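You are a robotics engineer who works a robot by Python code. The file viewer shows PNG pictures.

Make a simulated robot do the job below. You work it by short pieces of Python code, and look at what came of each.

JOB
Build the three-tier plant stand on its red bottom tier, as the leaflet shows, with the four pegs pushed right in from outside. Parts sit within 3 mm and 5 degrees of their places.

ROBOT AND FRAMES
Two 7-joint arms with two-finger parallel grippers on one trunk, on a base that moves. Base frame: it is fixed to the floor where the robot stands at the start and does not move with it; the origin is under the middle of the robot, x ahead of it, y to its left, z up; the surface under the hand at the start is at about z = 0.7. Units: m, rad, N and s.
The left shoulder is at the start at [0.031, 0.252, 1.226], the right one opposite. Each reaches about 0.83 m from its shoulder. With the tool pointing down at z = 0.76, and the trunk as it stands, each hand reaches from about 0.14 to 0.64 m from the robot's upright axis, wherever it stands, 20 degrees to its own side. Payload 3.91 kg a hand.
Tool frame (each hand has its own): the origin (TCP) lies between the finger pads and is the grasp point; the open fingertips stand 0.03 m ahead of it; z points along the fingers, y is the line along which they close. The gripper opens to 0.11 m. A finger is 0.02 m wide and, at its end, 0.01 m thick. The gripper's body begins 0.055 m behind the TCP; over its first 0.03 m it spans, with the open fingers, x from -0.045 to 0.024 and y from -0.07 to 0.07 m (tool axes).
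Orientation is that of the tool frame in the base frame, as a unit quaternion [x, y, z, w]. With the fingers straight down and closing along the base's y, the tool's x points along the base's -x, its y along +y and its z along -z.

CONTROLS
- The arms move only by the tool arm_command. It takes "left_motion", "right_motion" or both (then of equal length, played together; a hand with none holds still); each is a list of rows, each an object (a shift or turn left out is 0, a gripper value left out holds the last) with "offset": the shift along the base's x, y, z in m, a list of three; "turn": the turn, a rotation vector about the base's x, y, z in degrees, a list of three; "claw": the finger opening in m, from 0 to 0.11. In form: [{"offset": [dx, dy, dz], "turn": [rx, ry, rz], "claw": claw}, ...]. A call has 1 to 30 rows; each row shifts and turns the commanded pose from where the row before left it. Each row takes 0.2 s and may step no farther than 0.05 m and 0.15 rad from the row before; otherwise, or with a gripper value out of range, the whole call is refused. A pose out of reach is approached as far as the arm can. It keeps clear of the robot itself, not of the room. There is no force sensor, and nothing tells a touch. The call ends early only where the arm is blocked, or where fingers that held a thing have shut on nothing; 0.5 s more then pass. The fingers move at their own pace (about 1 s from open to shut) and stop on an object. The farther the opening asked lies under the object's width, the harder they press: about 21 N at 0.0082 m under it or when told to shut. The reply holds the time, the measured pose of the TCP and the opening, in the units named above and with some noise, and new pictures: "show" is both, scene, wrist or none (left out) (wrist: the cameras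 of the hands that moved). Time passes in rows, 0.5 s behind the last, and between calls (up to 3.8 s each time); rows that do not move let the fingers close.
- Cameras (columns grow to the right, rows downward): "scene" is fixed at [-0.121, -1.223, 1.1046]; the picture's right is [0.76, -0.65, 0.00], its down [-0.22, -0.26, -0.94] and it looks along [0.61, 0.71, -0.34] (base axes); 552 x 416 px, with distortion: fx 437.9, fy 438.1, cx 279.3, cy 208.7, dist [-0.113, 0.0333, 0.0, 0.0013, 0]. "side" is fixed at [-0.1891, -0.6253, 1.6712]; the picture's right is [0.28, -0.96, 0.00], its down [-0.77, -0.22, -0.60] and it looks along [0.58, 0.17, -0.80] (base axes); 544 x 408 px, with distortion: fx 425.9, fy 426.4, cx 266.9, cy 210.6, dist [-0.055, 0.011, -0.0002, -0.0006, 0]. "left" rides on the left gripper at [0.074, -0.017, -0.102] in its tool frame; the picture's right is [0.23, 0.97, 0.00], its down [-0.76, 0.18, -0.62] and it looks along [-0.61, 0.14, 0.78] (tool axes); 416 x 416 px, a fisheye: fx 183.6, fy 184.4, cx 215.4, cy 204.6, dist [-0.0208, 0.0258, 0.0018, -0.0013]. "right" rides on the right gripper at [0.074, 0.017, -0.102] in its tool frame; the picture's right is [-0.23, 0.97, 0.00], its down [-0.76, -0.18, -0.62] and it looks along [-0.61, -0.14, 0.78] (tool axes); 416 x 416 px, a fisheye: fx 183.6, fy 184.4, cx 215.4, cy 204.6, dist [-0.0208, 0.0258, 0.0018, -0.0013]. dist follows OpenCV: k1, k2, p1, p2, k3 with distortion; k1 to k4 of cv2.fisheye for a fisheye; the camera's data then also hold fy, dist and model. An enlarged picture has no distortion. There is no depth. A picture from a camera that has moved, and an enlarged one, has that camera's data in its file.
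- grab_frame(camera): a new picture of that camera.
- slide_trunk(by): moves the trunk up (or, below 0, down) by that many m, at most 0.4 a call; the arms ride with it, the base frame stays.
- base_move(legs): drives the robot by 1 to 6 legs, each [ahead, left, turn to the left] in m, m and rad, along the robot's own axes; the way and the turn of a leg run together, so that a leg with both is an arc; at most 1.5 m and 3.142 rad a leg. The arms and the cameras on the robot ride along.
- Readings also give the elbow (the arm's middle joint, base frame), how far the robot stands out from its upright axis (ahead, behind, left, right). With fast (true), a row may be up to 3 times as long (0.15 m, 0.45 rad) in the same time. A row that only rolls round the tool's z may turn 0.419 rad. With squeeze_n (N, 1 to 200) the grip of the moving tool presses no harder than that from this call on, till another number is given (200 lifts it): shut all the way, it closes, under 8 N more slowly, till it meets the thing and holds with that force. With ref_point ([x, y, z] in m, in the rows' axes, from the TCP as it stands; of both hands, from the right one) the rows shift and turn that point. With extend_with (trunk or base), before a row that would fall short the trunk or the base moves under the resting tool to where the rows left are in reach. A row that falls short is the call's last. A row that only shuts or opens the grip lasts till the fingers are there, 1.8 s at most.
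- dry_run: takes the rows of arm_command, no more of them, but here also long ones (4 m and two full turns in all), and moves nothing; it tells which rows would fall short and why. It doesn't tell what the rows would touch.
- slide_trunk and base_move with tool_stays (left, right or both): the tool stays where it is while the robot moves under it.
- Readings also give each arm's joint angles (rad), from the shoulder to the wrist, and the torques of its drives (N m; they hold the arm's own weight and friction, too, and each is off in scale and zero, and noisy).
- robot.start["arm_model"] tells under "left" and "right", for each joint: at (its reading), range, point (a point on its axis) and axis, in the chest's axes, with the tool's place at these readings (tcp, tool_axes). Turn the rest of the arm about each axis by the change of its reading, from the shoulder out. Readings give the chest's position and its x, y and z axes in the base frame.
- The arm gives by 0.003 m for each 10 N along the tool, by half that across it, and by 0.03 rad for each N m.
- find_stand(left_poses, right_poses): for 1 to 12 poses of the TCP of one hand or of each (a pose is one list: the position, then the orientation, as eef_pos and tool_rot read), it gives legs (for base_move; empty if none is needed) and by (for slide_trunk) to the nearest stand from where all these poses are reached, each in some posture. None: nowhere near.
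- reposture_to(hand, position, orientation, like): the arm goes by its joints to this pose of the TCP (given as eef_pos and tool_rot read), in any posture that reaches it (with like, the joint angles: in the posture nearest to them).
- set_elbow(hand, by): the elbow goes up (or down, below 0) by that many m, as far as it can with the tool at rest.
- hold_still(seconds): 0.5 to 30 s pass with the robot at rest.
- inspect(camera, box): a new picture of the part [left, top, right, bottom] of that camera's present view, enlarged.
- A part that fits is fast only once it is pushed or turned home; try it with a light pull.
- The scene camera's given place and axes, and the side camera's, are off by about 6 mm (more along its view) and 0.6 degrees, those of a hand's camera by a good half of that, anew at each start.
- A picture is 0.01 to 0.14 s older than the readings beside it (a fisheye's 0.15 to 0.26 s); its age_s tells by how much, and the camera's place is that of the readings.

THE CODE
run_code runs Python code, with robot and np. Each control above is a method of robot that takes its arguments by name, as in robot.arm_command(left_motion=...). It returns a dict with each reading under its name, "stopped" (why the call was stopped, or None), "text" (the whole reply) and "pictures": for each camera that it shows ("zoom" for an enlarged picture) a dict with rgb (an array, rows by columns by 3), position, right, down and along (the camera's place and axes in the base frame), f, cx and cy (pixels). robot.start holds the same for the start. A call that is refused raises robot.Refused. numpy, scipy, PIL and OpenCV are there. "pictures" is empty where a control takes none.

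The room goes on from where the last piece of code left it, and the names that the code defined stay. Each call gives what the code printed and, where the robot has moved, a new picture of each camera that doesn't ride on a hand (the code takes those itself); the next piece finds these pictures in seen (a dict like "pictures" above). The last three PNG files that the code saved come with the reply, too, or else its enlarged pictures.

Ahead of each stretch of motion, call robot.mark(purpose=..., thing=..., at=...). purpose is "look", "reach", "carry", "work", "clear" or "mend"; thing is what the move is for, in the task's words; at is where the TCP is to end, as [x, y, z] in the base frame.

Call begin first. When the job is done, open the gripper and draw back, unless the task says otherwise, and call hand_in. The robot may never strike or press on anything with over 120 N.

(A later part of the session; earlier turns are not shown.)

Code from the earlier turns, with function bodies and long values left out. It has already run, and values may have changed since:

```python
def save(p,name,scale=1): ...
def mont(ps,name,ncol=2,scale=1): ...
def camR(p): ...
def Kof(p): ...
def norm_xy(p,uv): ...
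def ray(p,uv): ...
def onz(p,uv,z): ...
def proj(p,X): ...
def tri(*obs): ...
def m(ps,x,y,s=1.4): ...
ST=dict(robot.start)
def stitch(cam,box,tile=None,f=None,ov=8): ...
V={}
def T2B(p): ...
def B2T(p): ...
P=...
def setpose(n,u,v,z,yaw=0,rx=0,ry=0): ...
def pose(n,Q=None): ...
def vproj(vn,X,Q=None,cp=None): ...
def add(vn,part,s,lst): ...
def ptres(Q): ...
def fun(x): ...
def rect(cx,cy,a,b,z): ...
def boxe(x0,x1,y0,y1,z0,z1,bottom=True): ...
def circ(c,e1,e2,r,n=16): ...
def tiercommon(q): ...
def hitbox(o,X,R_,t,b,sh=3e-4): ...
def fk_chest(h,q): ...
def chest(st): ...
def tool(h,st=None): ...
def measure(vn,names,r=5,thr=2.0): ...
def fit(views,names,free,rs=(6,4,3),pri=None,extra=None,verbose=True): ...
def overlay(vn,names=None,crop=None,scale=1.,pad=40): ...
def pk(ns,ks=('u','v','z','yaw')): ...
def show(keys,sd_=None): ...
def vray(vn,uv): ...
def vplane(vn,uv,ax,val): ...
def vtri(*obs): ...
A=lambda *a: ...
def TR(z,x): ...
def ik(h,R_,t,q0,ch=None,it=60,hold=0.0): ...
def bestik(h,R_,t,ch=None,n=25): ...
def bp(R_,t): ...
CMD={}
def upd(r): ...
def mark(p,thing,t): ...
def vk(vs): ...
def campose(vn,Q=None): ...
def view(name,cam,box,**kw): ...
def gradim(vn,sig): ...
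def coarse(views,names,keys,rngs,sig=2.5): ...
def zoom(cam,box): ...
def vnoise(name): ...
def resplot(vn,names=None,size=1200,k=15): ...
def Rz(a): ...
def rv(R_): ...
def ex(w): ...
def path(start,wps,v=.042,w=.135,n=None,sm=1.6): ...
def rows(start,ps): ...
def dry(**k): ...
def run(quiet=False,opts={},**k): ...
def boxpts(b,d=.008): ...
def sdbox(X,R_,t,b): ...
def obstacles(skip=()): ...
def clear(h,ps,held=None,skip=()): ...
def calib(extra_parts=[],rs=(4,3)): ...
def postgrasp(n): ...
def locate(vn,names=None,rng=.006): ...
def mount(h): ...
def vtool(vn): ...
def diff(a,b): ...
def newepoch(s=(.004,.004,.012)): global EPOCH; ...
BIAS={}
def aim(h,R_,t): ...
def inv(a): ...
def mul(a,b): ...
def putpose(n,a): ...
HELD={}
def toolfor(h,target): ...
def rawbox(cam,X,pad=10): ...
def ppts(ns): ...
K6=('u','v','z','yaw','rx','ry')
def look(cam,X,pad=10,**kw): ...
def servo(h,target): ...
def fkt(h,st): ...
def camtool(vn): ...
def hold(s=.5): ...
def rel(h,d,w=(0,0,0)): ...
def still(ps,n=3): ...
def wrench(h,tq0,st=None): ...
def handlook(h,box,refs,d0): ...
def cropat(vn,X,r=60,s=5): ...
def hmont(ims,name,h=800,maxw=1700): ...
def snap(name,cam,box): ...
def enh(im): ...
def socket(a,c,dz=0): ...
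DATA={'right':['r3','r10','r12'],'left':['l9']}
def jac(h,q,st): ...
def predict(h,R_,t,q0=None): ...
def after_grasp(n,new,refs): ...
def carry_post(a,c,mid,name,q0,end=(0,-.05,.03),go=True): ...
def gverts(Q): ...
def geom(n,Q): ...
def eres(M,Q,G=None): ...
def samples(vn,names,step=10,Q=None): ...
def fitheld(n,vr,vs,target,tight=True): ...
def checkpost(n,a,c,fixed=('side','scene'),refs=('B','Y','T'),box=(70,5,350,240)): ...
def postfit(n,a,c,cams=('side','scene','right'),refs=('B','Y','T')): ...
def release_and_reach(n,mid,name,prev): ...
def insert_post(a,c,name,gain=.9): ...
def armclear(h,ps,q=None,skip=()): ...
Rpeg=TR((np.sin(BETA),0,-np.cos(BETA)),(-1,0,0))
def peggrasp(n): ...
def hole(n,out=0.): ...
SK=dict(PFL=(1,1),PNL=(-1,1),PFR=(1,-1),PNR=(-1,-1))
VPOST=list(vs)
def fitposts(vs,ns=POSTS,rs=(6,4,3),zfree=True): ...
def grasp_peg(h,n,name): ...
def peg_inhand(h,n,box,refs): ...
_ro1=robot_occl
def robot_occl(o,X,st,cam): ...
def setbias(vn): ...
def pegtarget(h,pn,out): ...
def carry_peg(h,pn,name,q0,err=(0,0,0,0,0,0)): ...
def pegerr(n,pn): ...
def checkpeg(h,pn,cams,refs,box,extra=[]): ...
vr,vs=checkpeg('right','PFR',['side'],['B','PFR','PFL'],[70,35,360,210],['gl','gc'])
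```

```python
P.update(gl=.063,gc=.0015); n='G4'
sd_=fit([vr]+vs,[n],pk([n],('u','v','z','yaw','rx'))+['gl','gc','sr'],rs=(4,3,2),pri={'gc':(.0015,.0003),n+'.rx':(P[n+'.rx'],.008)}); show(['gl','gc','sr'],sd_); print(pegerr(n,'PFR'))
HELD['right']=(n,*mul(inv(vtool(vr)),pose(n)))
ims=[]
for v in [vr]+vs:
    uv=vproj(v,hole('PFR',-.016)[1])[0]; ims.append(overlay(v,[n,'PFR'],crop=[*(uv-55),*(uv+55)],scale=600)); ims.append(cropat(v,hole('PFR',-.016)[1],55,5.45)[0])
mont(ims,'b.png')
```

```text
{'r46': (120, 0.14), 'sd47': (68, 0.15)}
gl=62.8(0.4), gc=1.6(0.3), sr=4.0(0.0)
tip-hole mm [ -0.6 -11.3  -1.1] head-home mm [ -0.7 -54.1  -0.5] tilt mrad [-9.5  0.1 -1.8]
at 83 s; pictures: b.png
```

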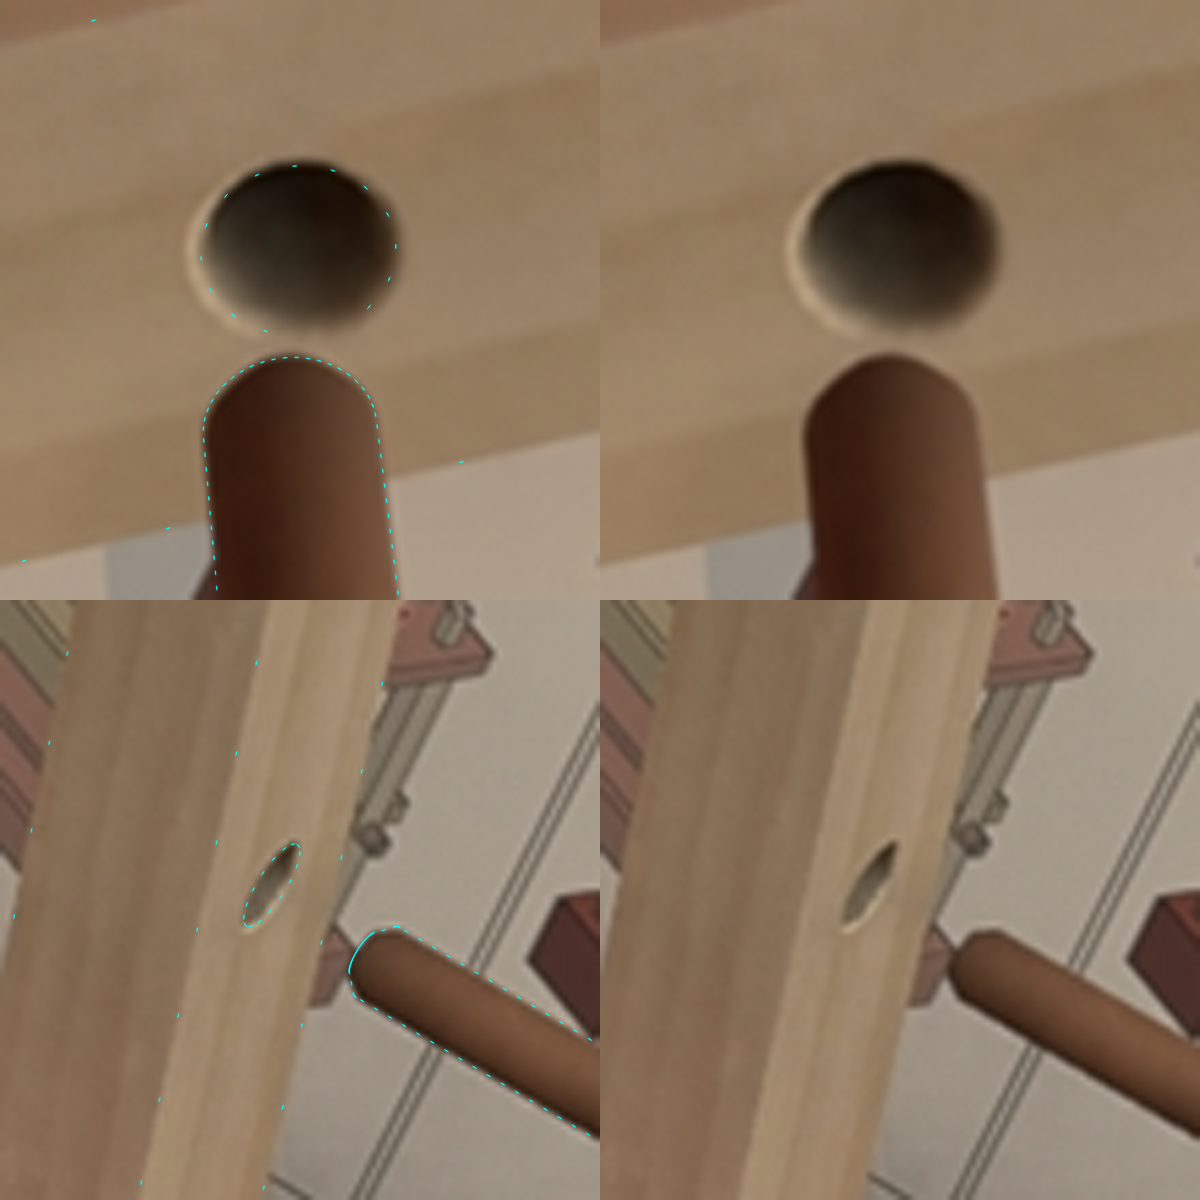

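```python
P.update(gl=.0635,gc=.002)
def peg_enter(h,pn,gain=.9):
    n=HELD[h][0]; R0,t0,_=CMD[h]; Rh,th_=hole(pn,0); R_,t=pose(n); ax=Rh[:,2]
    tip=t-R_[:,2]*P['gl']; face=th_-ax*P['hh']; d=face-tip; dist=-d@ax; lat=d+ax*dist
    dR=ex(.7*np.cross(R_[:,2],ax)); arm=R0@(HELD[h][2]-HELD[h][1][:,2]*P['gl']); R1=dR@R0; t1=t0+lat*gain+arm-dR@arm-ax*dist
    INS.update(R=R1,t=t1,ax=ax,tq=list(ST[h+'_joint torques']),e0=tool(h)[1]-CMD[h][1])
    run(**{h:still([(R1,t1+ax*s,0.) for s in(dist-.003,min(.004,dist/2),.001,-.002,-.005,-.008)],3)}); print('lag',((tool(h)[1]-CMD[h][1]-INS['e0'])*1000).round(1),wrench(h,INS['tq']))
INS={}
peg_enter('right','PFR')
vr,vs=checkpeg('right','PFR',['side'],['B','PFL'],[70,35,360,210])
fitposts([vr,look('side',ppts(['PFR']))],['PFR'],zfree=False)
```

```text
right t=85.0 pos [ 0.7985 -0.3738  0.841 ] err mm [ 1.3  1.3 -2.4] mrad [-0.7 -5.1 -4. ] gap 0.0145 
   q [0.641, 0.468, -0.283, 0.939, 2.232, -1.293, -0.323] tq [14.4, 5.76, 3.24, 5.92, 0.95, -0.28, 0.14] chest [ 0.2906 -0.1235  1.2311]
lag [ 1.1  2.5 -0.6] (array([ 2.2,  0.9, -1.1]), array([ 0.19, -0.1 ,  0.13]))
{'r48': (180, 0.32)}
r48.0=2.5(0.2), r48.1=-1.2(0.1), r48.2=-0.6(0.2), r48.3=-3.5(0.5), r48.4=-4.8(0.6), r48.5=-8.9(0.4)
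vis-read mm [ 3.3 -1.6  0.1] mrad [-5.4 -5.1 -8.8] vis-cmd mm [ 4.5 -0.3 -2.2] mrad [ -6.1 -10.3 -12.8]
pred tip-hole mm [ 1.3  9.7 -0.7] head-home mm [  1.2 -33.8  -0.6] tilt mrad [-0.8  0.  -0.3]
{'r48': (84, 0.17), 'sd49': (35, 0.1)}
fit  tip-hole mm [ 0.9  9.7 -0.6] head-home mm [  1.1 -33.9  -0.6] tilt mrad [-0.3  0.   3.8] [ 0.4  0.3  0.1 11.1  3.6]

in hand [-0.0023  0.0002  0.013 ] [-0.3512  0.0085 -0.9362]
{'r48': (90, 0.29), 'sd50': (65, 0.31)}
PFR mm [ 0.5 -0.4  0.5] mrad [-2.1  4.   2.6] [0.2 0.2 0.1 3.4 0.9 0.9]
at 85 s; pictures: scene, side, b.png
```

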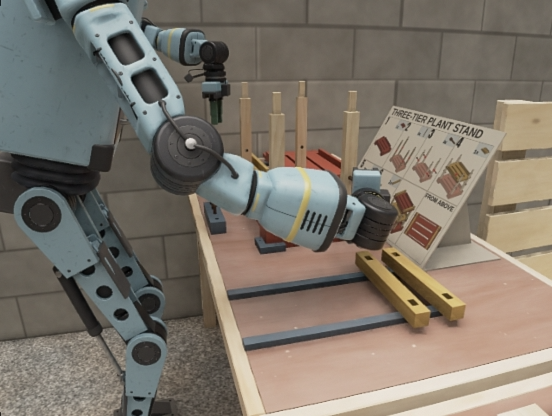

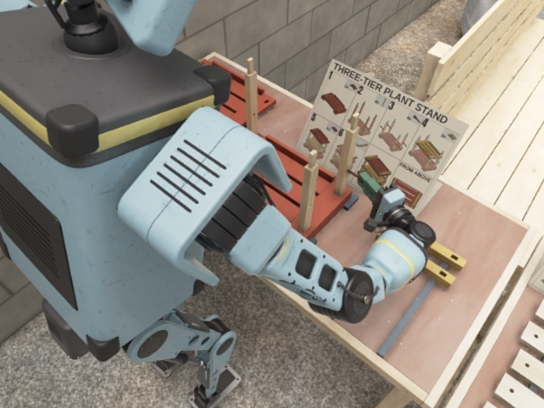

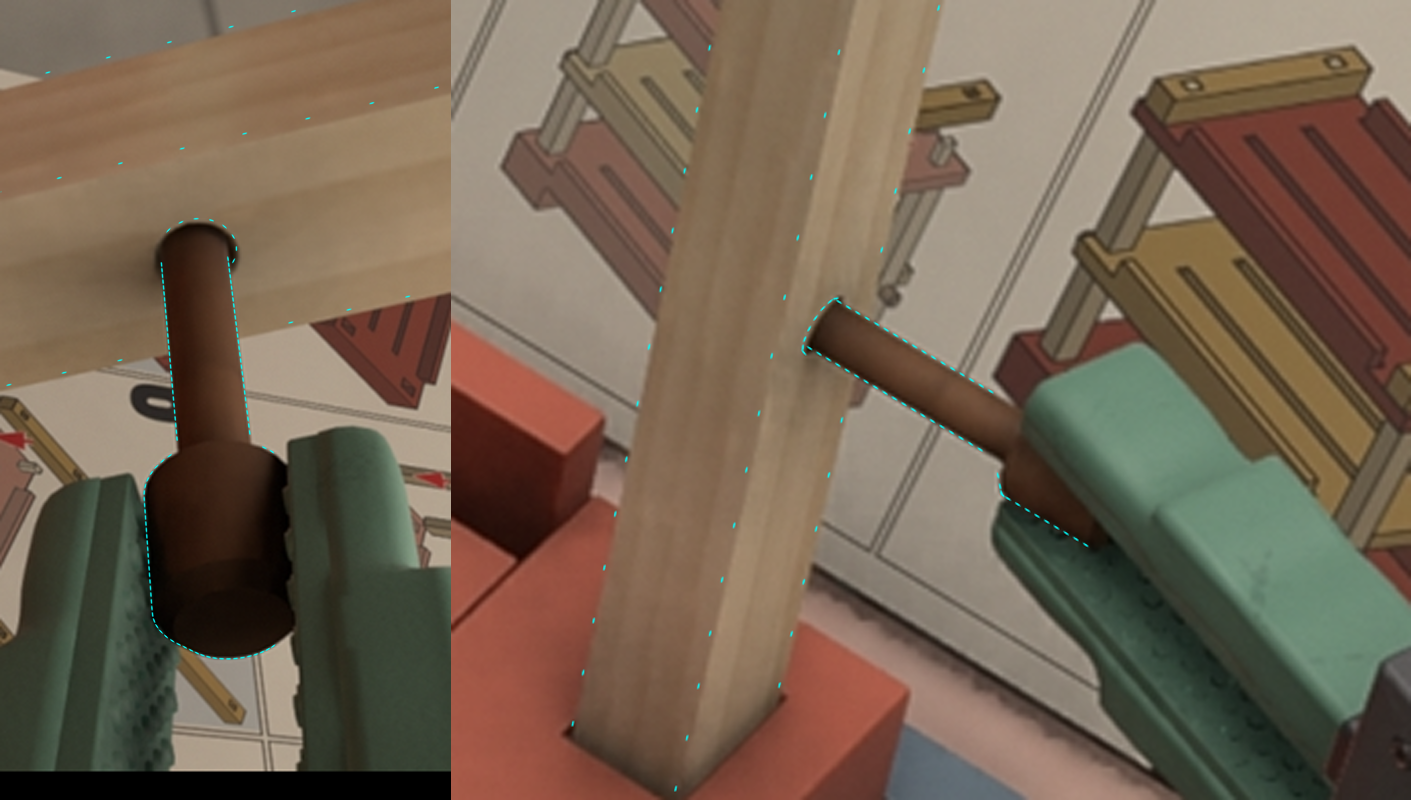

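```python
fitposts(VPOST,['PFR'])
def peg_home(h,pn,name,extra=.0035,lat=(0,0,0),rem=None):
    R0,t0,_=CMD[h]; ax=INS['ax']; t1=(t0-ax*(rem+extra) if rem else INS['t']-ax*(P['gl']-P['hh']+extra))+A(*lat)
    mark('work',name,t1)
    run(**{h:still(path(CMD[h],[(R0,t1+ax*.008,None,.22),(R0,t1,None,.1)],sm=1),3)}); print('lag',((tool(h)[1]-CMD[h][1]-INS['e0'])*1000).round(1),wrench(h,INS['tq']))
peg_home('right','PFR','first peg',lat=(-.0007,0,.0005),rem=.0339)
def checkhome(h,pn,cams,refs,box):
    keep=pose(pn); vr,vs=checkpeg(h,pn,cams,refs,box)
    fitposts([vr]+[look(c,ppts([pn])) for c in cams],[pn],zfree=False,rs=(12,8,5,3)); print('against leaning post',pegerr(HELD[h][0],pn)); 
    hmont([cropat(v,hole(pn,-.02)[1],150 if v==vr else 110,3)[0] for v in [vr]+vs],'b.png',750); putpose(pn,keep)
checkhome('right','PFR',['side'],['B','PFL'],[70,35,360,230])
```

```text
{'sc41': (78, 0.24), 'sd42': (65, 0.29)}
PFR mm [ 0.2 -0.   0.5] mrad [-0.8  1.  -0.2] [0.2 0.2 0.2 3.7 1.2 1.1]
right t=87.1 pos [ 0.7972 -0.3379  0.8425] err mm [ 0.2 -0.2 -1.3] mrad [ 0.7 -5.1 -4.6] gap 0.0145 
   q [0.614, 0.428, -0.295, 1.018, 2.201, -1.216, -0.295] tq [14.3, 5.59, 2.72, 6.01, 0.72, -0.29, 0.16] chest [ 0.2906 -0.1235  1.2311]
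lag [0.  0.9 0.4] (array([ 1.7,  2.1, -0.7]), array([-0.09,  0.03,  0.06]))
{'r51': (184, 0.29)}
r51.0=1.8(0.2), r51.1=-1.1(0.1), r51.2=-0.0(0.2), r51.3=-4.8(0.6), r51.4=-3.2(0.6), r51.5=-11.7(0.5)
vis-read mm [ 4.4 -1.3 -0.6] mrad [-7.1 -5.2 -9.4] vis-cmd mm [ 4.6 -1.5 -1.9] mrad [ -6.3 -10.3 -14. ]
pred tip-hole mm [ 0.5 45.9  0.3] head-home mm [0.6 2.3 0.3] tilt mrad [-0.5  0.   2.6]
{'r51': (70, 0.3), 'sd52': (45, 0.34)}
fit  tip-hole mm [ 0.8 45.4  0.3] head-home mm [-0.1  1.9  0.4] tilt mrad [ -1.5   0.  -13.9] [0.3 0.2 0.1 4.3 2.5]

in hand [-0.0017  0.0003  0.0124] [-0.3358  0.0096 -0.9419]
{'r51': (32, 0.56), 'sd53': (42, 0.67)}
PFR mm [-0.2  0.2  0.5] mrad [-4.2  4.8 -0.3] [0.2 0.2 0.1 3.8 1.  1.2]
against leaning post tip-hole mm [ 0.7 44.8  0.3] head-home mm [-0.2  1.2  0.3] tilt mrad [  2.   -0.1 -13.8]
at 87 s; pictures: scene, side, b.png
```

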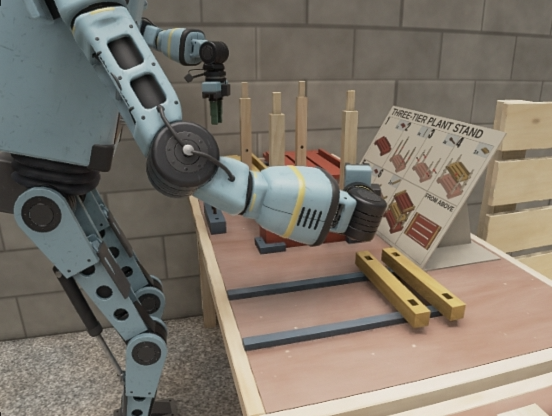

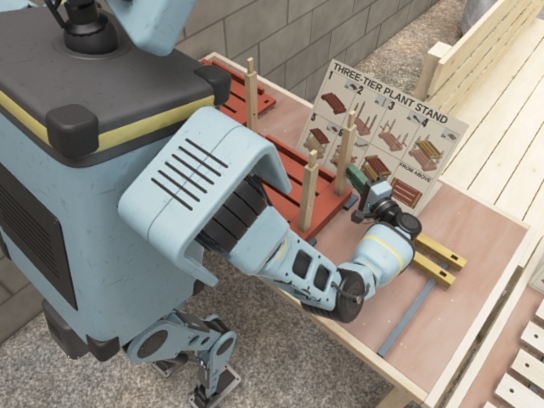

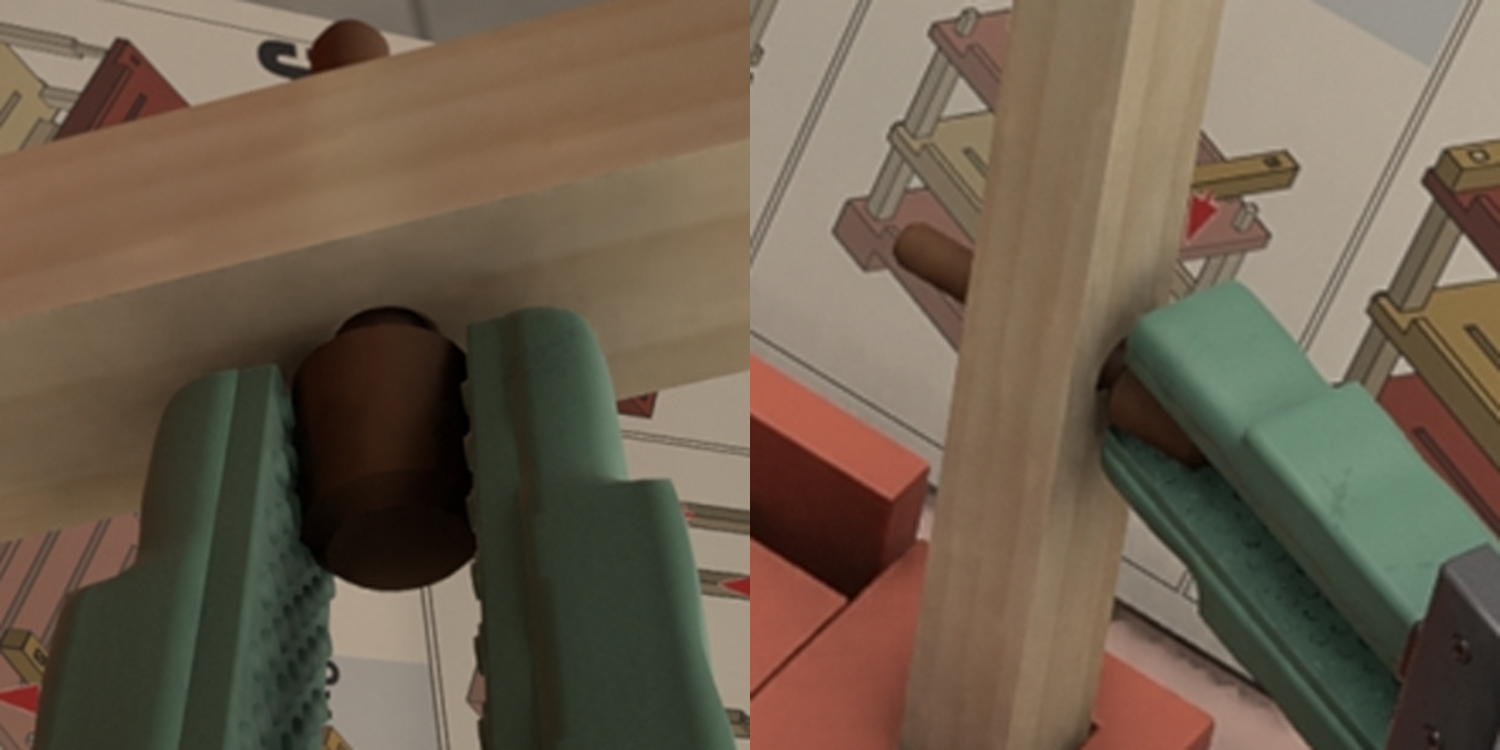

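```python
def leanfit(vs,pn):
    putpose(pn,socket(*SK[pn],.0004)); print(coarse(vs,[pn],[pn+'.rx',pn+'.ry'],[np.arange(-.06,.061,.003),np.arange(-.03,.031,.005)]))
    R_,t=socket(*SK[pn]); fit(vs,[pn],pk([pn],K6),rs=(6,4,3),pri={pn+'.yaw':(P[pn+'.yaw'],.01),pn+'.u':(t[0],.0005),pn+'.v':(t[1],.0005),pn+'.z':(P[pn+'.z'],.0003)}); print(pn,diff(pose(pn),(R_,t)))
keep=pose('PFR'); leanfit(['r51','sd53'],'PFR'); print(pegerr('G4','PFR'))
Rt,tt=vtool('r51'); Rp,tp=pose('PFR'); print('finger corner to face',[((Rt@A(.01,s*.008,.03)+tt-tp)@Rp)[1]-.01 for s in(-1,1)])
hmont([overlay('r51',['PFR','G4'],crop=True,scale=1100),overlay('sd53',['PFR','G4'],crop=True,scale=900)],'b.png',800)
```

```text
(np.float64(799.3889847670299), (np.float64(0.033000000000000085), np.float64(-0.004999999999999994)))
{'r51': (79, 0.34), 'sd53': (56, 0.48)}
PFR mm [ 0.3 -0.7  0.3] mrad [-36.7   4.7   5.7]
tip-hole mm [ 0.3 41.4  0.2] head-home mm [-0.8 -2.2 -0.4] tilt mrad [ 34.5  -1.  -19.8]
finger corner to face [np.float64(0.001081184420127567), np.float64(0.001784365651570365)]
at 87 s; pictures: b.png
```

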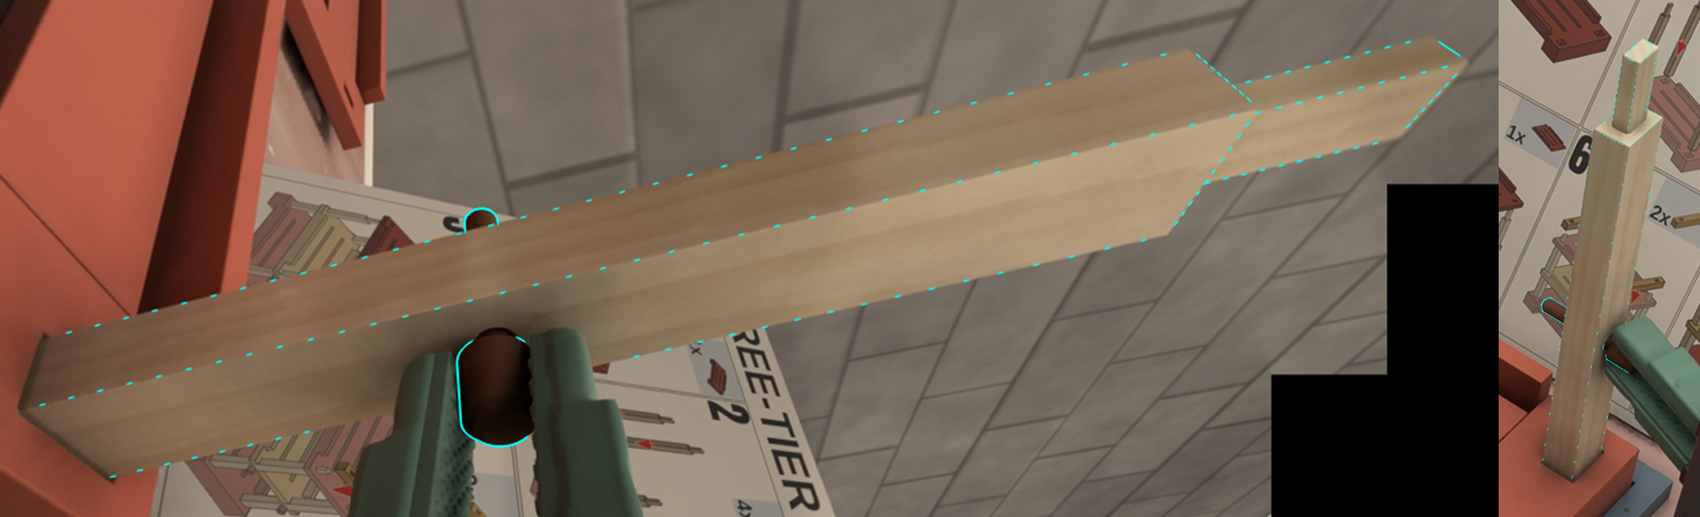

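```python
R_,t=rel('right',(0,.004,.0003),(-.012,0,0))
run(right=still(path(CMD['right'],[(R_,t,None,.06)],sm=.5))); print('lag',((tool('right')[1]-CMD['right'][1]-INS['e0'])*1000).round(1),wrench('right',INS['tq']))
def checkhome(h,pn,cams,refs,box):
    n=HELD[h][0]
    vr=handlook(h,box,refs,ST['off_'+h]); setbias(vr); putpose(n,mul(vtool(vr),HELD[h][1:]))
    vs=[look(c,ppts([pn,n])) for c in cams]; leanfit([vr]+vs,pn); print('pred',pegerr(n,pn))
    pri={n+'.yaw':(P[n+'.yaw'],.02),n+'.rx':(P[n+'.rx'],.008),**{k:(P[k],.001) for k in pk([n],'uvz')}}
    fit([vr]+vs,[n],pk([n],('u','v','z','yaw','rx')),rs=(8,5,3,2),pri=pri); print('fit ',pegerr(n,pn))
    Rt,tt=vtool(vr); Rp,tp=pose(pn); print('finger corner to face',[round(1000*(abs(((Rt@A(.01,s*.008,.03)+tt-tp)@Rp)[1])-.01),1) for s in(-1,1)])
    hmont([cropat(v,hole(pn,-.02)[1],150 if v==vr else 110,3)[0] for v in [vr]+vs],'b.png',700); return vr,vs
vr,vs=checkhome('right','PFR',['side'],['B','PFL'],[70,35,360,230])
```

```text
right t=88.4 pos [ 0.7981 -0.3358  0.8421] err mm [ 1.2 -2.1 -2. ] mrad [-1.6 -1.4 -5.8] gap 0.0145 
   q [0.607, 0.431, -0.3, 1.042, 2.189, -1.197, -0.279] tq [15.25, 4.39, 3.41, 7.25, 1.35, -0.53, 0.18] chest [ 0.2909 -0.1237  1.2311]
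lag [ 1.  -1.  -0.3] (array([0.2, 3.4, 2.7]), array([-0.01,  0.02, -0.29]))
{'r54': (189, 0.27)}
r54.0=1.7(0.2), r54.1=-1.1(0.1), r54.2=0.9(0.2), r54.3=-4.4(0.6), r54.4=-5.7(0.6), r54.5=-10.5(0.4)
vis-read mm [ 3.6 -0.7  0.6] mrad [-6.  -5.6 -9. ] vis-cmd mm [ 4.8 -2.8 -1.4] mrad [ -7.6  -7.  -14.8]
(np.float64(718.7309032967934), (np.float64(0.03600000000000009), np.float64(-0.004999999999999994)))
{'r54': (77, 0.32), 'sd55': (55, 0.43)}
PFR mm [ 0.3 -0.7  0.4] mrad [-38.8   6.    4.8]
pred tip-hole mm [ 0.2 43.8 -0.1] head-home mm [-0.8  0.3  0.2] tilt mrad [ 23.2  -0.9 -19.8]
{'r54': (70, 0.28), 'sd55': (47, 0.31)}
fit  tip-hole mm [ 0.3 43.9 -0. ] head-home mm [-0.8  0.3  0.1] tilt mrad [ 24.2  -1.  -20.5]
finger corner to face [np.float64(-1.3), np.float64(-0.7)]
at 88 s; pictures: scene, side, b.png
```

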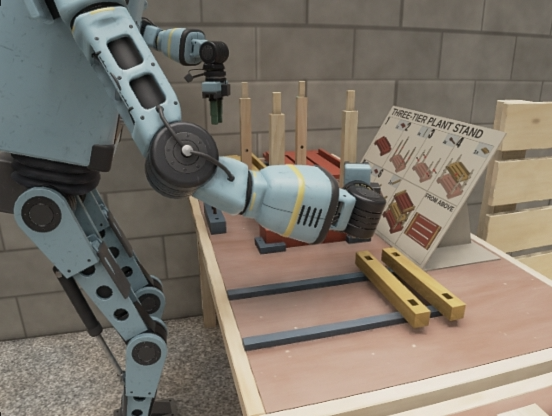

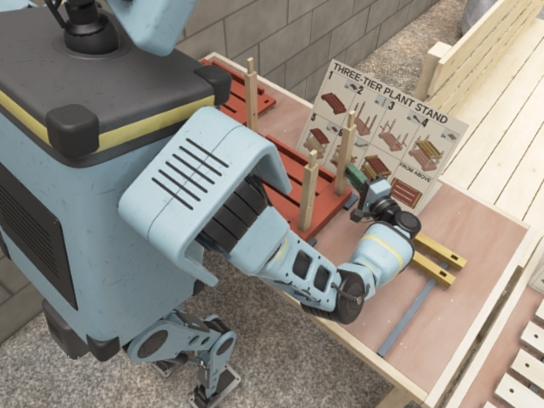

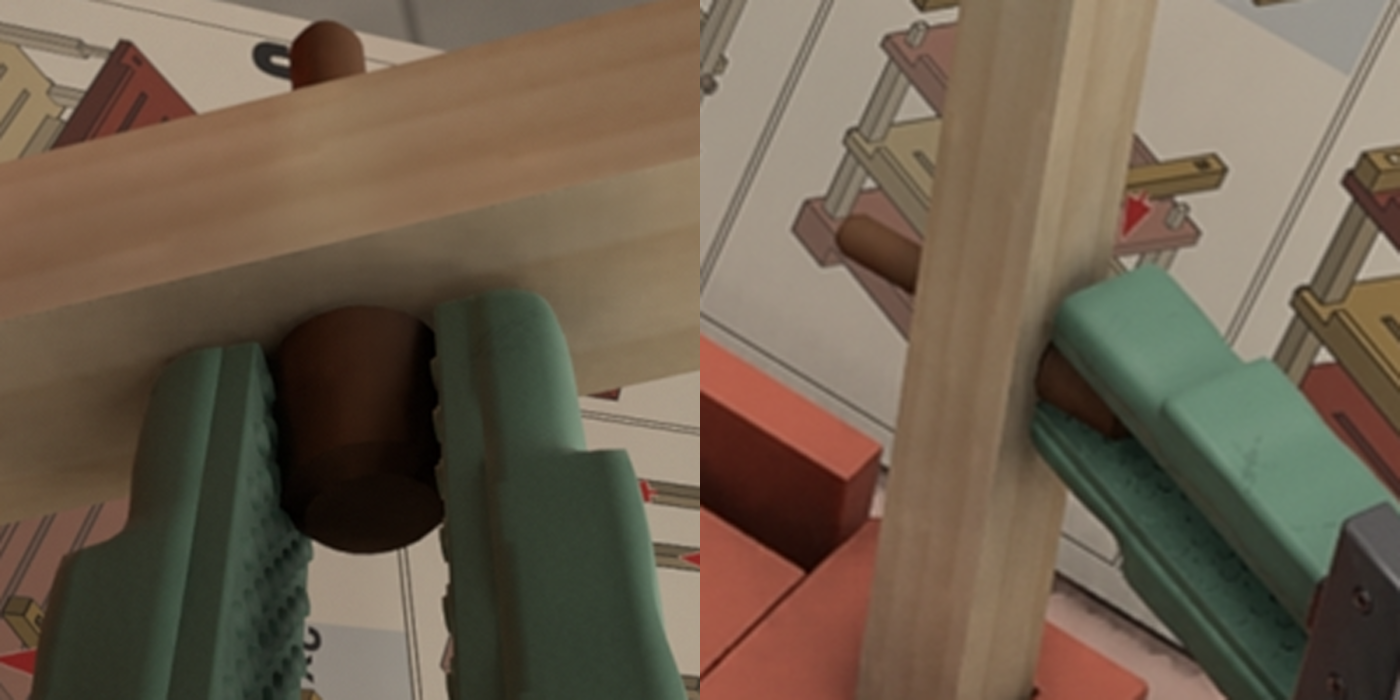

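```python
def release_peg(h,pn,prev):
    n=HELD[h][0]; R0,t0,_=CMD[h]; ax=INS['ax']; putpose(pn,socket(*SK[pn],.0004)); putpose(n,pegtarget(h,pn,0))
    mark('clear',prev,t0+ax*.04)
    run(**{h:[(R0,t0+ax*.002,0.),(R0,t0+ax*.002,.027),(R0,t0+ax*.005,.027),(R0,t0+ax*.010,.027)]})
def reach_peg(h,n,name,bias):
    s=1 if h=='left' else -1; R0,t0,_=CMD[h]; BIAS[h]=bias; Rc_,tc_=aim(h,*peggrasp(n)); Rm=ex(rv(Rc_@R0.T)*.4)@R0
    b=path(CMD[h],[(None,t0+A(-.008,s*.035,0),None,.6),(Rm,(.54,P['B.v']+s*.25,.83)),(Rc_,tc_+A(0,0,.045)),(Rc_,tc_+A(0,0,.026),None,.35)],w=.145)
    print(clear(h,b)); armclear(h,b); t_=dry(**{h:b}); assert t_.startswith('every'),t_
    mark('reach',name,tc_); run(**{h:still(b)})
def peggrasp(n):
    R_=Rz(P['B.yaw'])@Rpeg; return R_,pose(n)[1]+A(0,0,-.009)-R_@A(.002,0,.024)
release_peg('right','PFR','first peg')
reach_peg('right','G3','second peg',(ex(A(-.007,-.003,-.005)),A(.0053,-.001,-.0012)))
def pegstate(pairs,cams=('scene','side')):
    vs=[look(cm,ppts([x for p in pairs for x in p]),12) for cm in cams]
    for n,pn in pairs:
        leanfit(vs,pn); putpose(n,pegtarget('right',pn,0))
        sd_=fit(vs,[n],pk([n],('u','v','z','yaw','rx')),rs=(8,5,3,2),pri={n+'.yaw':(P[n+'.yaw'],.02),n+'.rx':(P[n+'.rx'],.02)}); print(n,pegerr(n,pn),(np.array(list(sd_.values()))*1000).round(1))
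    hmont([overlay(v,[x for p in pairs for x in p],crop=True,scale=900) for v in vs],'b.png',800); return vs
pegstate([('G4','PFR')])
vr=handlook('right',[120,80,385,240],['B','H','G1','G2','G3'],(.005,0,-.002)); setbias(vr); print('to grasp',diff(vtool(vr),peggrasp('G3')))
```

```text
right t=89.8 pos [ 0.7966 -0.3434  0.8422] err mm [-0.2  0.3 -1.9] mrad [-2.8 -5.8  4.9] gap 0.0267 
   q [0.618, 0.44, -0.295, 1.018, 2.194, -1.227, -0.288] tq [14.98, 4.78, 3.33, 5.77, 0.92, -0.41, 0.16] chest [ 0.2907 -0.1236  1.2311]
fing-G4 3@0, fing-PFR 10@0, fing-G2 11@16, fing-G3 11@16 /17 rows
  q end [ 0.21  0.16 -1.02  2.14 -0.26 -1.79  0.96] min [-0.31  0.16 -1.02  1.03 -0.26 -1.83 -0.29] max [ 0.6   1.11 -0.14  2.41  2.22 -0.44  0.96] elbow [ 0.31 -0.4   0.89] fore-R1 41@0
right t=94.2 pos [ 0.5264 -0.1486  0.8044] err mm [ 3.8  0.2 -3.8] mrad [-1.7  1.1  6.1] gap 0.0267 
   q [0.188, 0.138, -0.983, 2.129, -0.283, -1.766, 0.915] tq [4.22, -4.12, -0.46, 7.02, -0.2, 0.17, 0.12] chest [ 0.2909 -0.1236  1.2307]
(np.float64(812.3309984798979), (np.float64(-0.00599999999999995), np.float64(6.938893903907228e-18)))
{'sc56': (70, 0.23), 'sd57': (57, 0.38)}
PFR mm [ 0.4 -0.5  0.3] mrad [0.9 0.  1.7]
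{'sc56': (45, 0.12), 'sd57': (84, 0.27)}
G4 tip-hole mm [ 0.2 44.2 -1.4] head-home mm [-0.6  0.6 -0.5] tilt mrad [-14.9   0.2 -14. ] [ 0.2  0.2  0.2  8.9 10.4]
{'r58': (342, 0.14)}
r58.0=5.9(0.1), r58.1=0.6(0.1), r58.2=-0.4(0.2), r58.3=-4.9(0.7), r58.4=-1.1(1.0), r58.5=-4.9(0.7)
vis-read mm [ 4.4  0.6 -1.3] mrad [-5.3 -0.9 -7.4] vis-cmd mm [ 8.2  0.8 -5. ] mrad [-7.   0.2 -1.4]
to grasp mm [ 2.9  1.8 22.2] mrad [-0.   3.2  3.6]
at 94 s; pictures: scene, side, b.png
```

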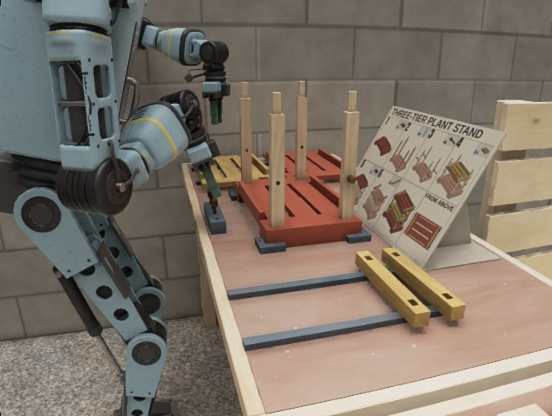

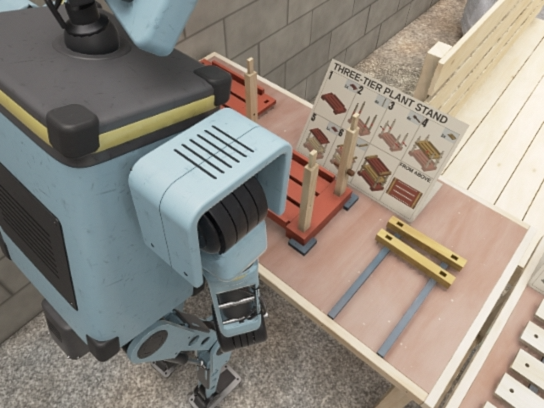

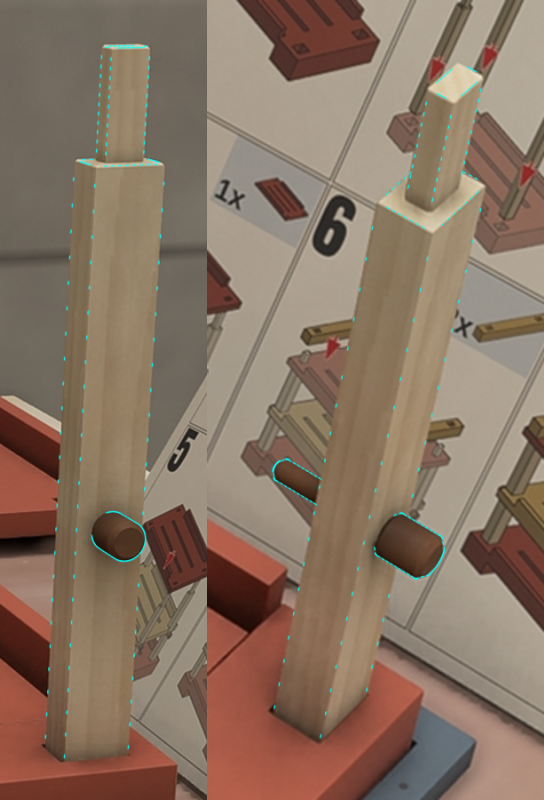

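```python
DATA['right'].append(vr)
grasp_peg('right','G3','second peg')
vr=peg_inhand('right','G3',[120,80,385,240],['B','H','G1','G2'])
assert .013<ST['right_finger_gap']<.017 and .011<HELD['right'][2][2]<.019
carry_peg('right','PNR','second peg',[.1,.5,-.1,1.6,2.1,-1.2,-.2],err=(0,0,-.0015,-.003,-.004,-.003))
vr,vs=checkpeg('right','PNR',['side'],['B','PNR','PNL','PFL','H'],[70,35,360,210]); DATA['right'].append(vr)
```

```text
right t=95.9 pos [ 0.5205 -0.1498  0.786 ] err mm [0.8 0.8 0. ] mrad [-2.9  1.3 -3.3] gap 0.0147 
   q [0.194, 0.175, -1.012, 2.084, -0.269, -1.707, 0.979] tq [4.33, -4.16, -0.29, 7.08, -0.3, 0.11, 0.16] chest [ 0.2909 -0.1235  1.2308]
{'r59': (245, 0.23)}
r59.0=6.5(0.2), r59.1=0.8(0.2), r59.2=-1.6(0.2), r59.3=-5.4(0.8), r59.4=-0.8(1.4), r59.5=-5.6(0.8)
vis-read mm [ 5.7  0.1 -3.8] mrad [-3.5  1.1 -3.3] vis-cmd mm [ 6.5  0.9 -3.7] mrad [-6.4  2.4 -6.6]
grasp err mm [-1.7  0.1  1.3] mrad [ 0.6  2.2 -5.2]
{'r59': (46, 0.09), 'sc60': (14, 0.03)}
moved mm [0.4 0.  0. ] mrad [-2.9  2.1  0. ] [ 0.5  0.2  0.3  7.8 18.3]
[-0.0027 -0.      0.0174] [-0.3419  0.0035 -0.9397]
predicted vis-read [ 3.4  0.2 -1.  -3.2 -4.4 -7.7] q [ 0.05  0.54  0.02  1.53  2.2  -1.26 -0.25] rms 0.72
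held-H -12@0, held-holder -12@0, held-PNR 8@18, held-table 11@0, fing-G2 19@0, held-G2 21@0 /19 rows
  q end [ 0.07  0.77 -0.25  1.54  2.52 -1.09 -0.43] min [-0.3   0.15 -1.02  1.52 -0.27 -1.85 -0.45] max [ 0.21  1.22 -0.18  2.43  2.54 -0.34  0.98] elbow [ 0.29 -0.6   0.98] 
right t=100.6 pos [ 0.6351 -0.397   0.8438] err mm [ 0.7 -1.4 -0.3] mrad [-4.6 -4.6  4.1] gap 0.0147 
   q [0.065, 0.712, -0.175, 1.532, 2.428, -1.134, -0.37] tq [5.93, 8.94, 4.65, 5.24, 0.82, -0.5, 0.24] chest [ 0.2909 -0.1235  1.2308]
elbow [ 0.2897 -0.5876  0.9725]
{'r61': (318, 0.31)}
r61.0=2.7(0.1), r61.1=0.4(0.1), r61.2=-0.9(0.2), r61.3=-3.9(0.5), r61.4=-6.7(0.4), r61.5=-11.7(0.3)
vis-read mm [3.8 0.9 0.8] mrad [ -3.1  -1.7 -10.7] vis-cmd mm [ 4.5 -0.5  0.5] mrad [-7.7 -6.3 -6.6]
pred tip-hole mm [ 0.8 -8.7  2.8] head-home mm [  1.  -52.2   2.9] tilt mrad [-1.5  0.   4.1]
{'r61': (114, 0.11), 'sd62': (72, 0.41)}
fit  tip-hole mm [ 0.4 -8.7  3.4] head-home mm [  0.1 -52.2   3. ] tilt mrad [ 5.2 -0.1 -5. ] [0.2 0.2 0.1 3.8 2.3]

in hand [-0.0018  0.0001  0.0171] [-0.3333 -0.0033 -0.9428]
at 101 s; pictures: scene, side, a.png, b.png
```

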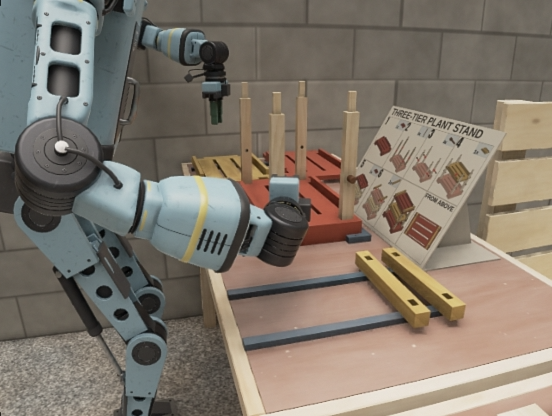

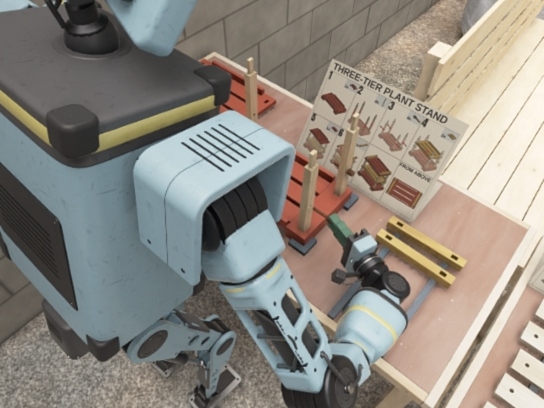

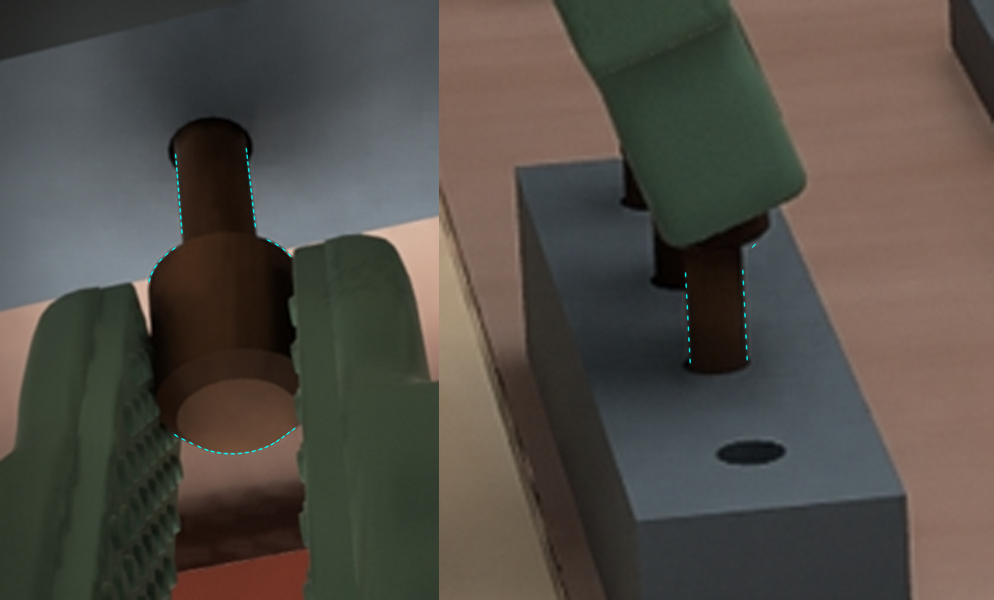

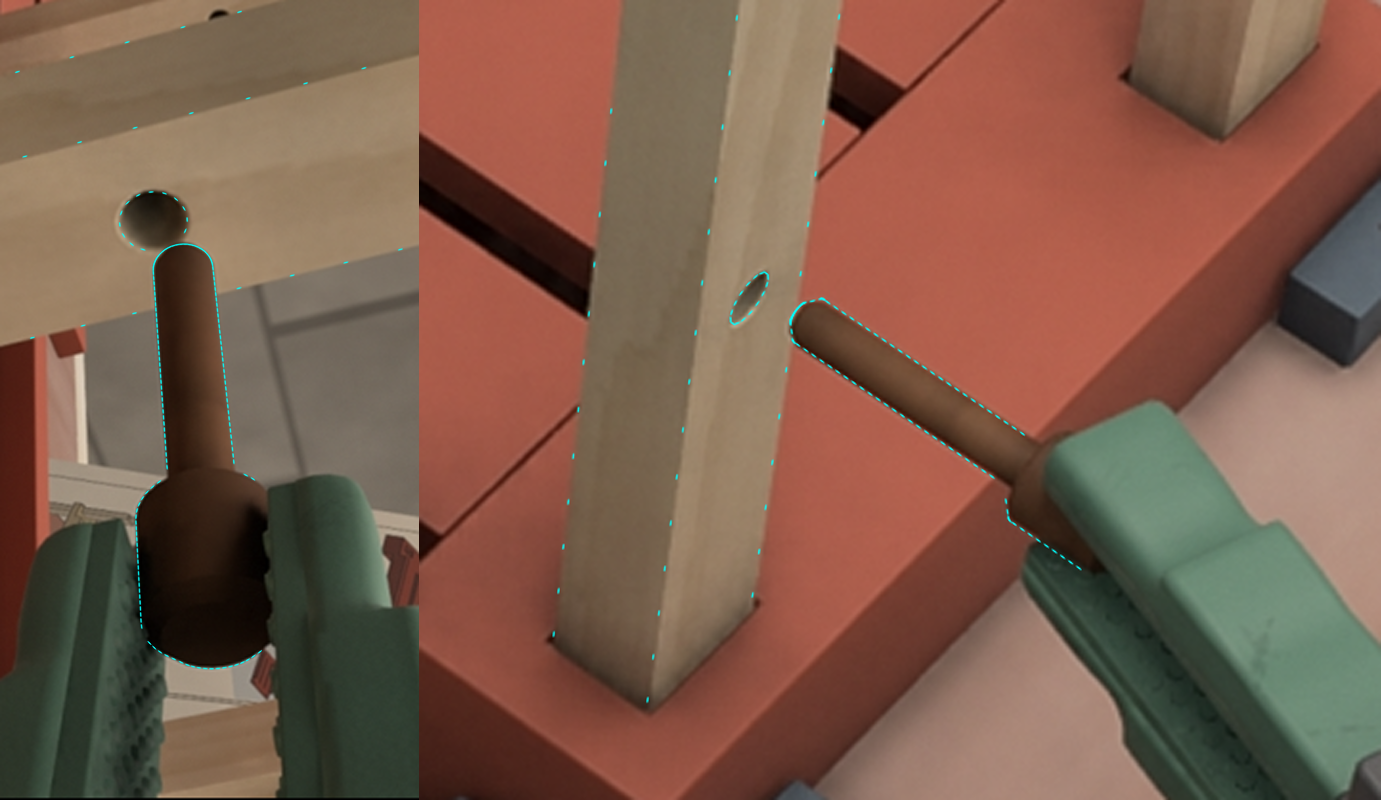

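```python
def peg_home(h,pn,name,extra=.0078):
    n=HELD[h][0]; R0,t0,_=CMD[h]; ax=INS['ax']; d=hole(pn,0)[1]-pose(n)[1]; rem=-d@ax; lat=(d+ax*rem)*.7
    t1=t0-ax*(rem+extra)+lat; R1=ex(np.cross([0,0,1.],-ax)*.012)@R0
    mark('work',name,t1)
    run(**{h:still(path(CMD[h],[(R0,t1+ax*.010,None,.22),(R1,t1,None,.1)],sm=1),3)}); print('lag',((tool(h)[1]-CMD[h][1]-INS['e0'])*1000).round(1),wrench(h,INS['tq']))
def entered(h,pn):
    n=HELD[h][0]; Rh,th_=hole(pn,0); d=(pose(n)[1]-th_)@Rh; return np.hypot(d[0],d[1])<.002 and d[2]<.038
peg_enter('right','PNR')
vr,vs=checkpeg('right','PNR',['side'],['B','PNL','PFL','H'],[70,35,360,210])
keep=pose('PNR'); leanfit([vr],'PNR'); lean=np.linalg.norm(rv(pose('PNR')[0]@keep[0].T)); putpose('PNR',keep)
if entered('right','PNR') and lean<.025:
    peg_home('right','PNR','second peg'); vr,vs=checkhome('right','PNR',['side'],['B','PNL','PFL','H'],[70,35,360,230])
```

```text
right t=102.5 pos [ 0.6364 -0.3799  0.8401] err mm [ 1.9 -1.  -1.3] mrad [-0.9 -4.7  0.6] gap 0.0147 
   q [0.072, 0.688, -0.194, 1.548, 2.402, -1.105, -0.367] tq [6.16, 8.43, 3.94, 5.6, 0.76, -0.38, 0.15] chest [ 0.2909 -0.1235  1.2308]
lag [ 1.2  0.4 -1. ] (array([ 0.7,  2.5, -0.7]), array([ 0.01, -0.1 , -0.13]))
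{'r63': (255, 0.27)}
r63.0=2.4(0.2), r63.1=0.9(0.2), r63.2=-1.3(0.2), r63.3=-2.9(0.7), r63.4=-6.2(0.6), r63.5=-9.9(0.5)
vis-read mm [3.  0.2 0.6] mrad [ -2.3  -2.3 -10.8] vis-cmd mm [ 4.9 -0.7 -0.7] mrad [ -3.3  -6.9 -10.1]
pred tip-hole mm [ 0.7  7.8 -0.4] head-home mm [  0.4 -35.8  -0.9] tilt mrad [ 6.  -0.1 -5.1]
{'r63': (84, 0.08), 'sd64': (40, 0.14)}
fit  tip-hole mm [ 0.5  8.1 -0.4] head-home mm [  0.8 -35.5  -1. ] tilt mrad [ 8.  -0.1  3.7] [0.4 0.2 0.1 9.6 3.6]

in hand [-0.0021  0.      0.0175] [-0.3415 -0.0052 -0.9399]
(np.float64(556.7845389400467), (np.float64(5.551115123125783e-17), np.float64(6.938893903907228e-18)))
{'r63': (88, 0.31)}
PNR mm [ 0.2 -0.2  0.5] mrad [-1.7  0.6  6. ]
right t=104.6 pos [ 0.6353 -0.3379  0.8428] err mm [ 0.8 -2.2  0.7] mrad [-1.8 -2.6  0.2] gap 0.0147 
   q [0.07, 0.646, -0.243, 1.635, 2.33, -0.998, -0.328] tq [4.89, 6.01, 2.25, 4.97, 0.16, -0.36, 0.09] chest [ 0.2906 -0.1237  1.2308]
lag [ 0.1 -0.8  1. ] (array([ 2.,  7., -6.]), array([ 0.39, -0.31, -0.03]))
{'r65': (278, 0.26)}
r65.0=2.9(0.2), r65.1=-0.2(0.2), r65.2=-0.9(0.2), r65.3=-1.8(0.6), r65.4=-5.6(0.6), r65.5=-9.2(0.5)
vis-read mm [ 3.2  0.1 -0.8] mrad [ -0.3  -5.  -10.2] vis-cmd mm [ 4.  -2.2 -0.1] mrad [ -2.1  -7.6 -10. ]
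(np.float64(758.2101504378637), (np.float64(0.04200000000000009), np.float64(6.938893903907228e-18)))
{'r65': (75, 0.28), 'sd66': (39, 0.87)}
PNR mm [ 0.2 -0.3  0.4] mrad [-42.9  -1.    6.1]
pred tip-hole mm [-1.  44.4 -0.4] head-home mm [-0.8  0.8 -1.2] tilt mrad [41.7 -0.4 -2.2]
{'r65': (73, 0.19), 'sd66': (8, 0.14)}
fit  tip-hole mm [-0.5 44.3 -0.7] head-home mm [-0.8  0.8 -1.3] tilt mrad [38.3 -0.6 -9.3]
finger corner to face [np.float64(2.9), np.float64(3.5)]
at 105 s; pictures: scene, side, b.png
```

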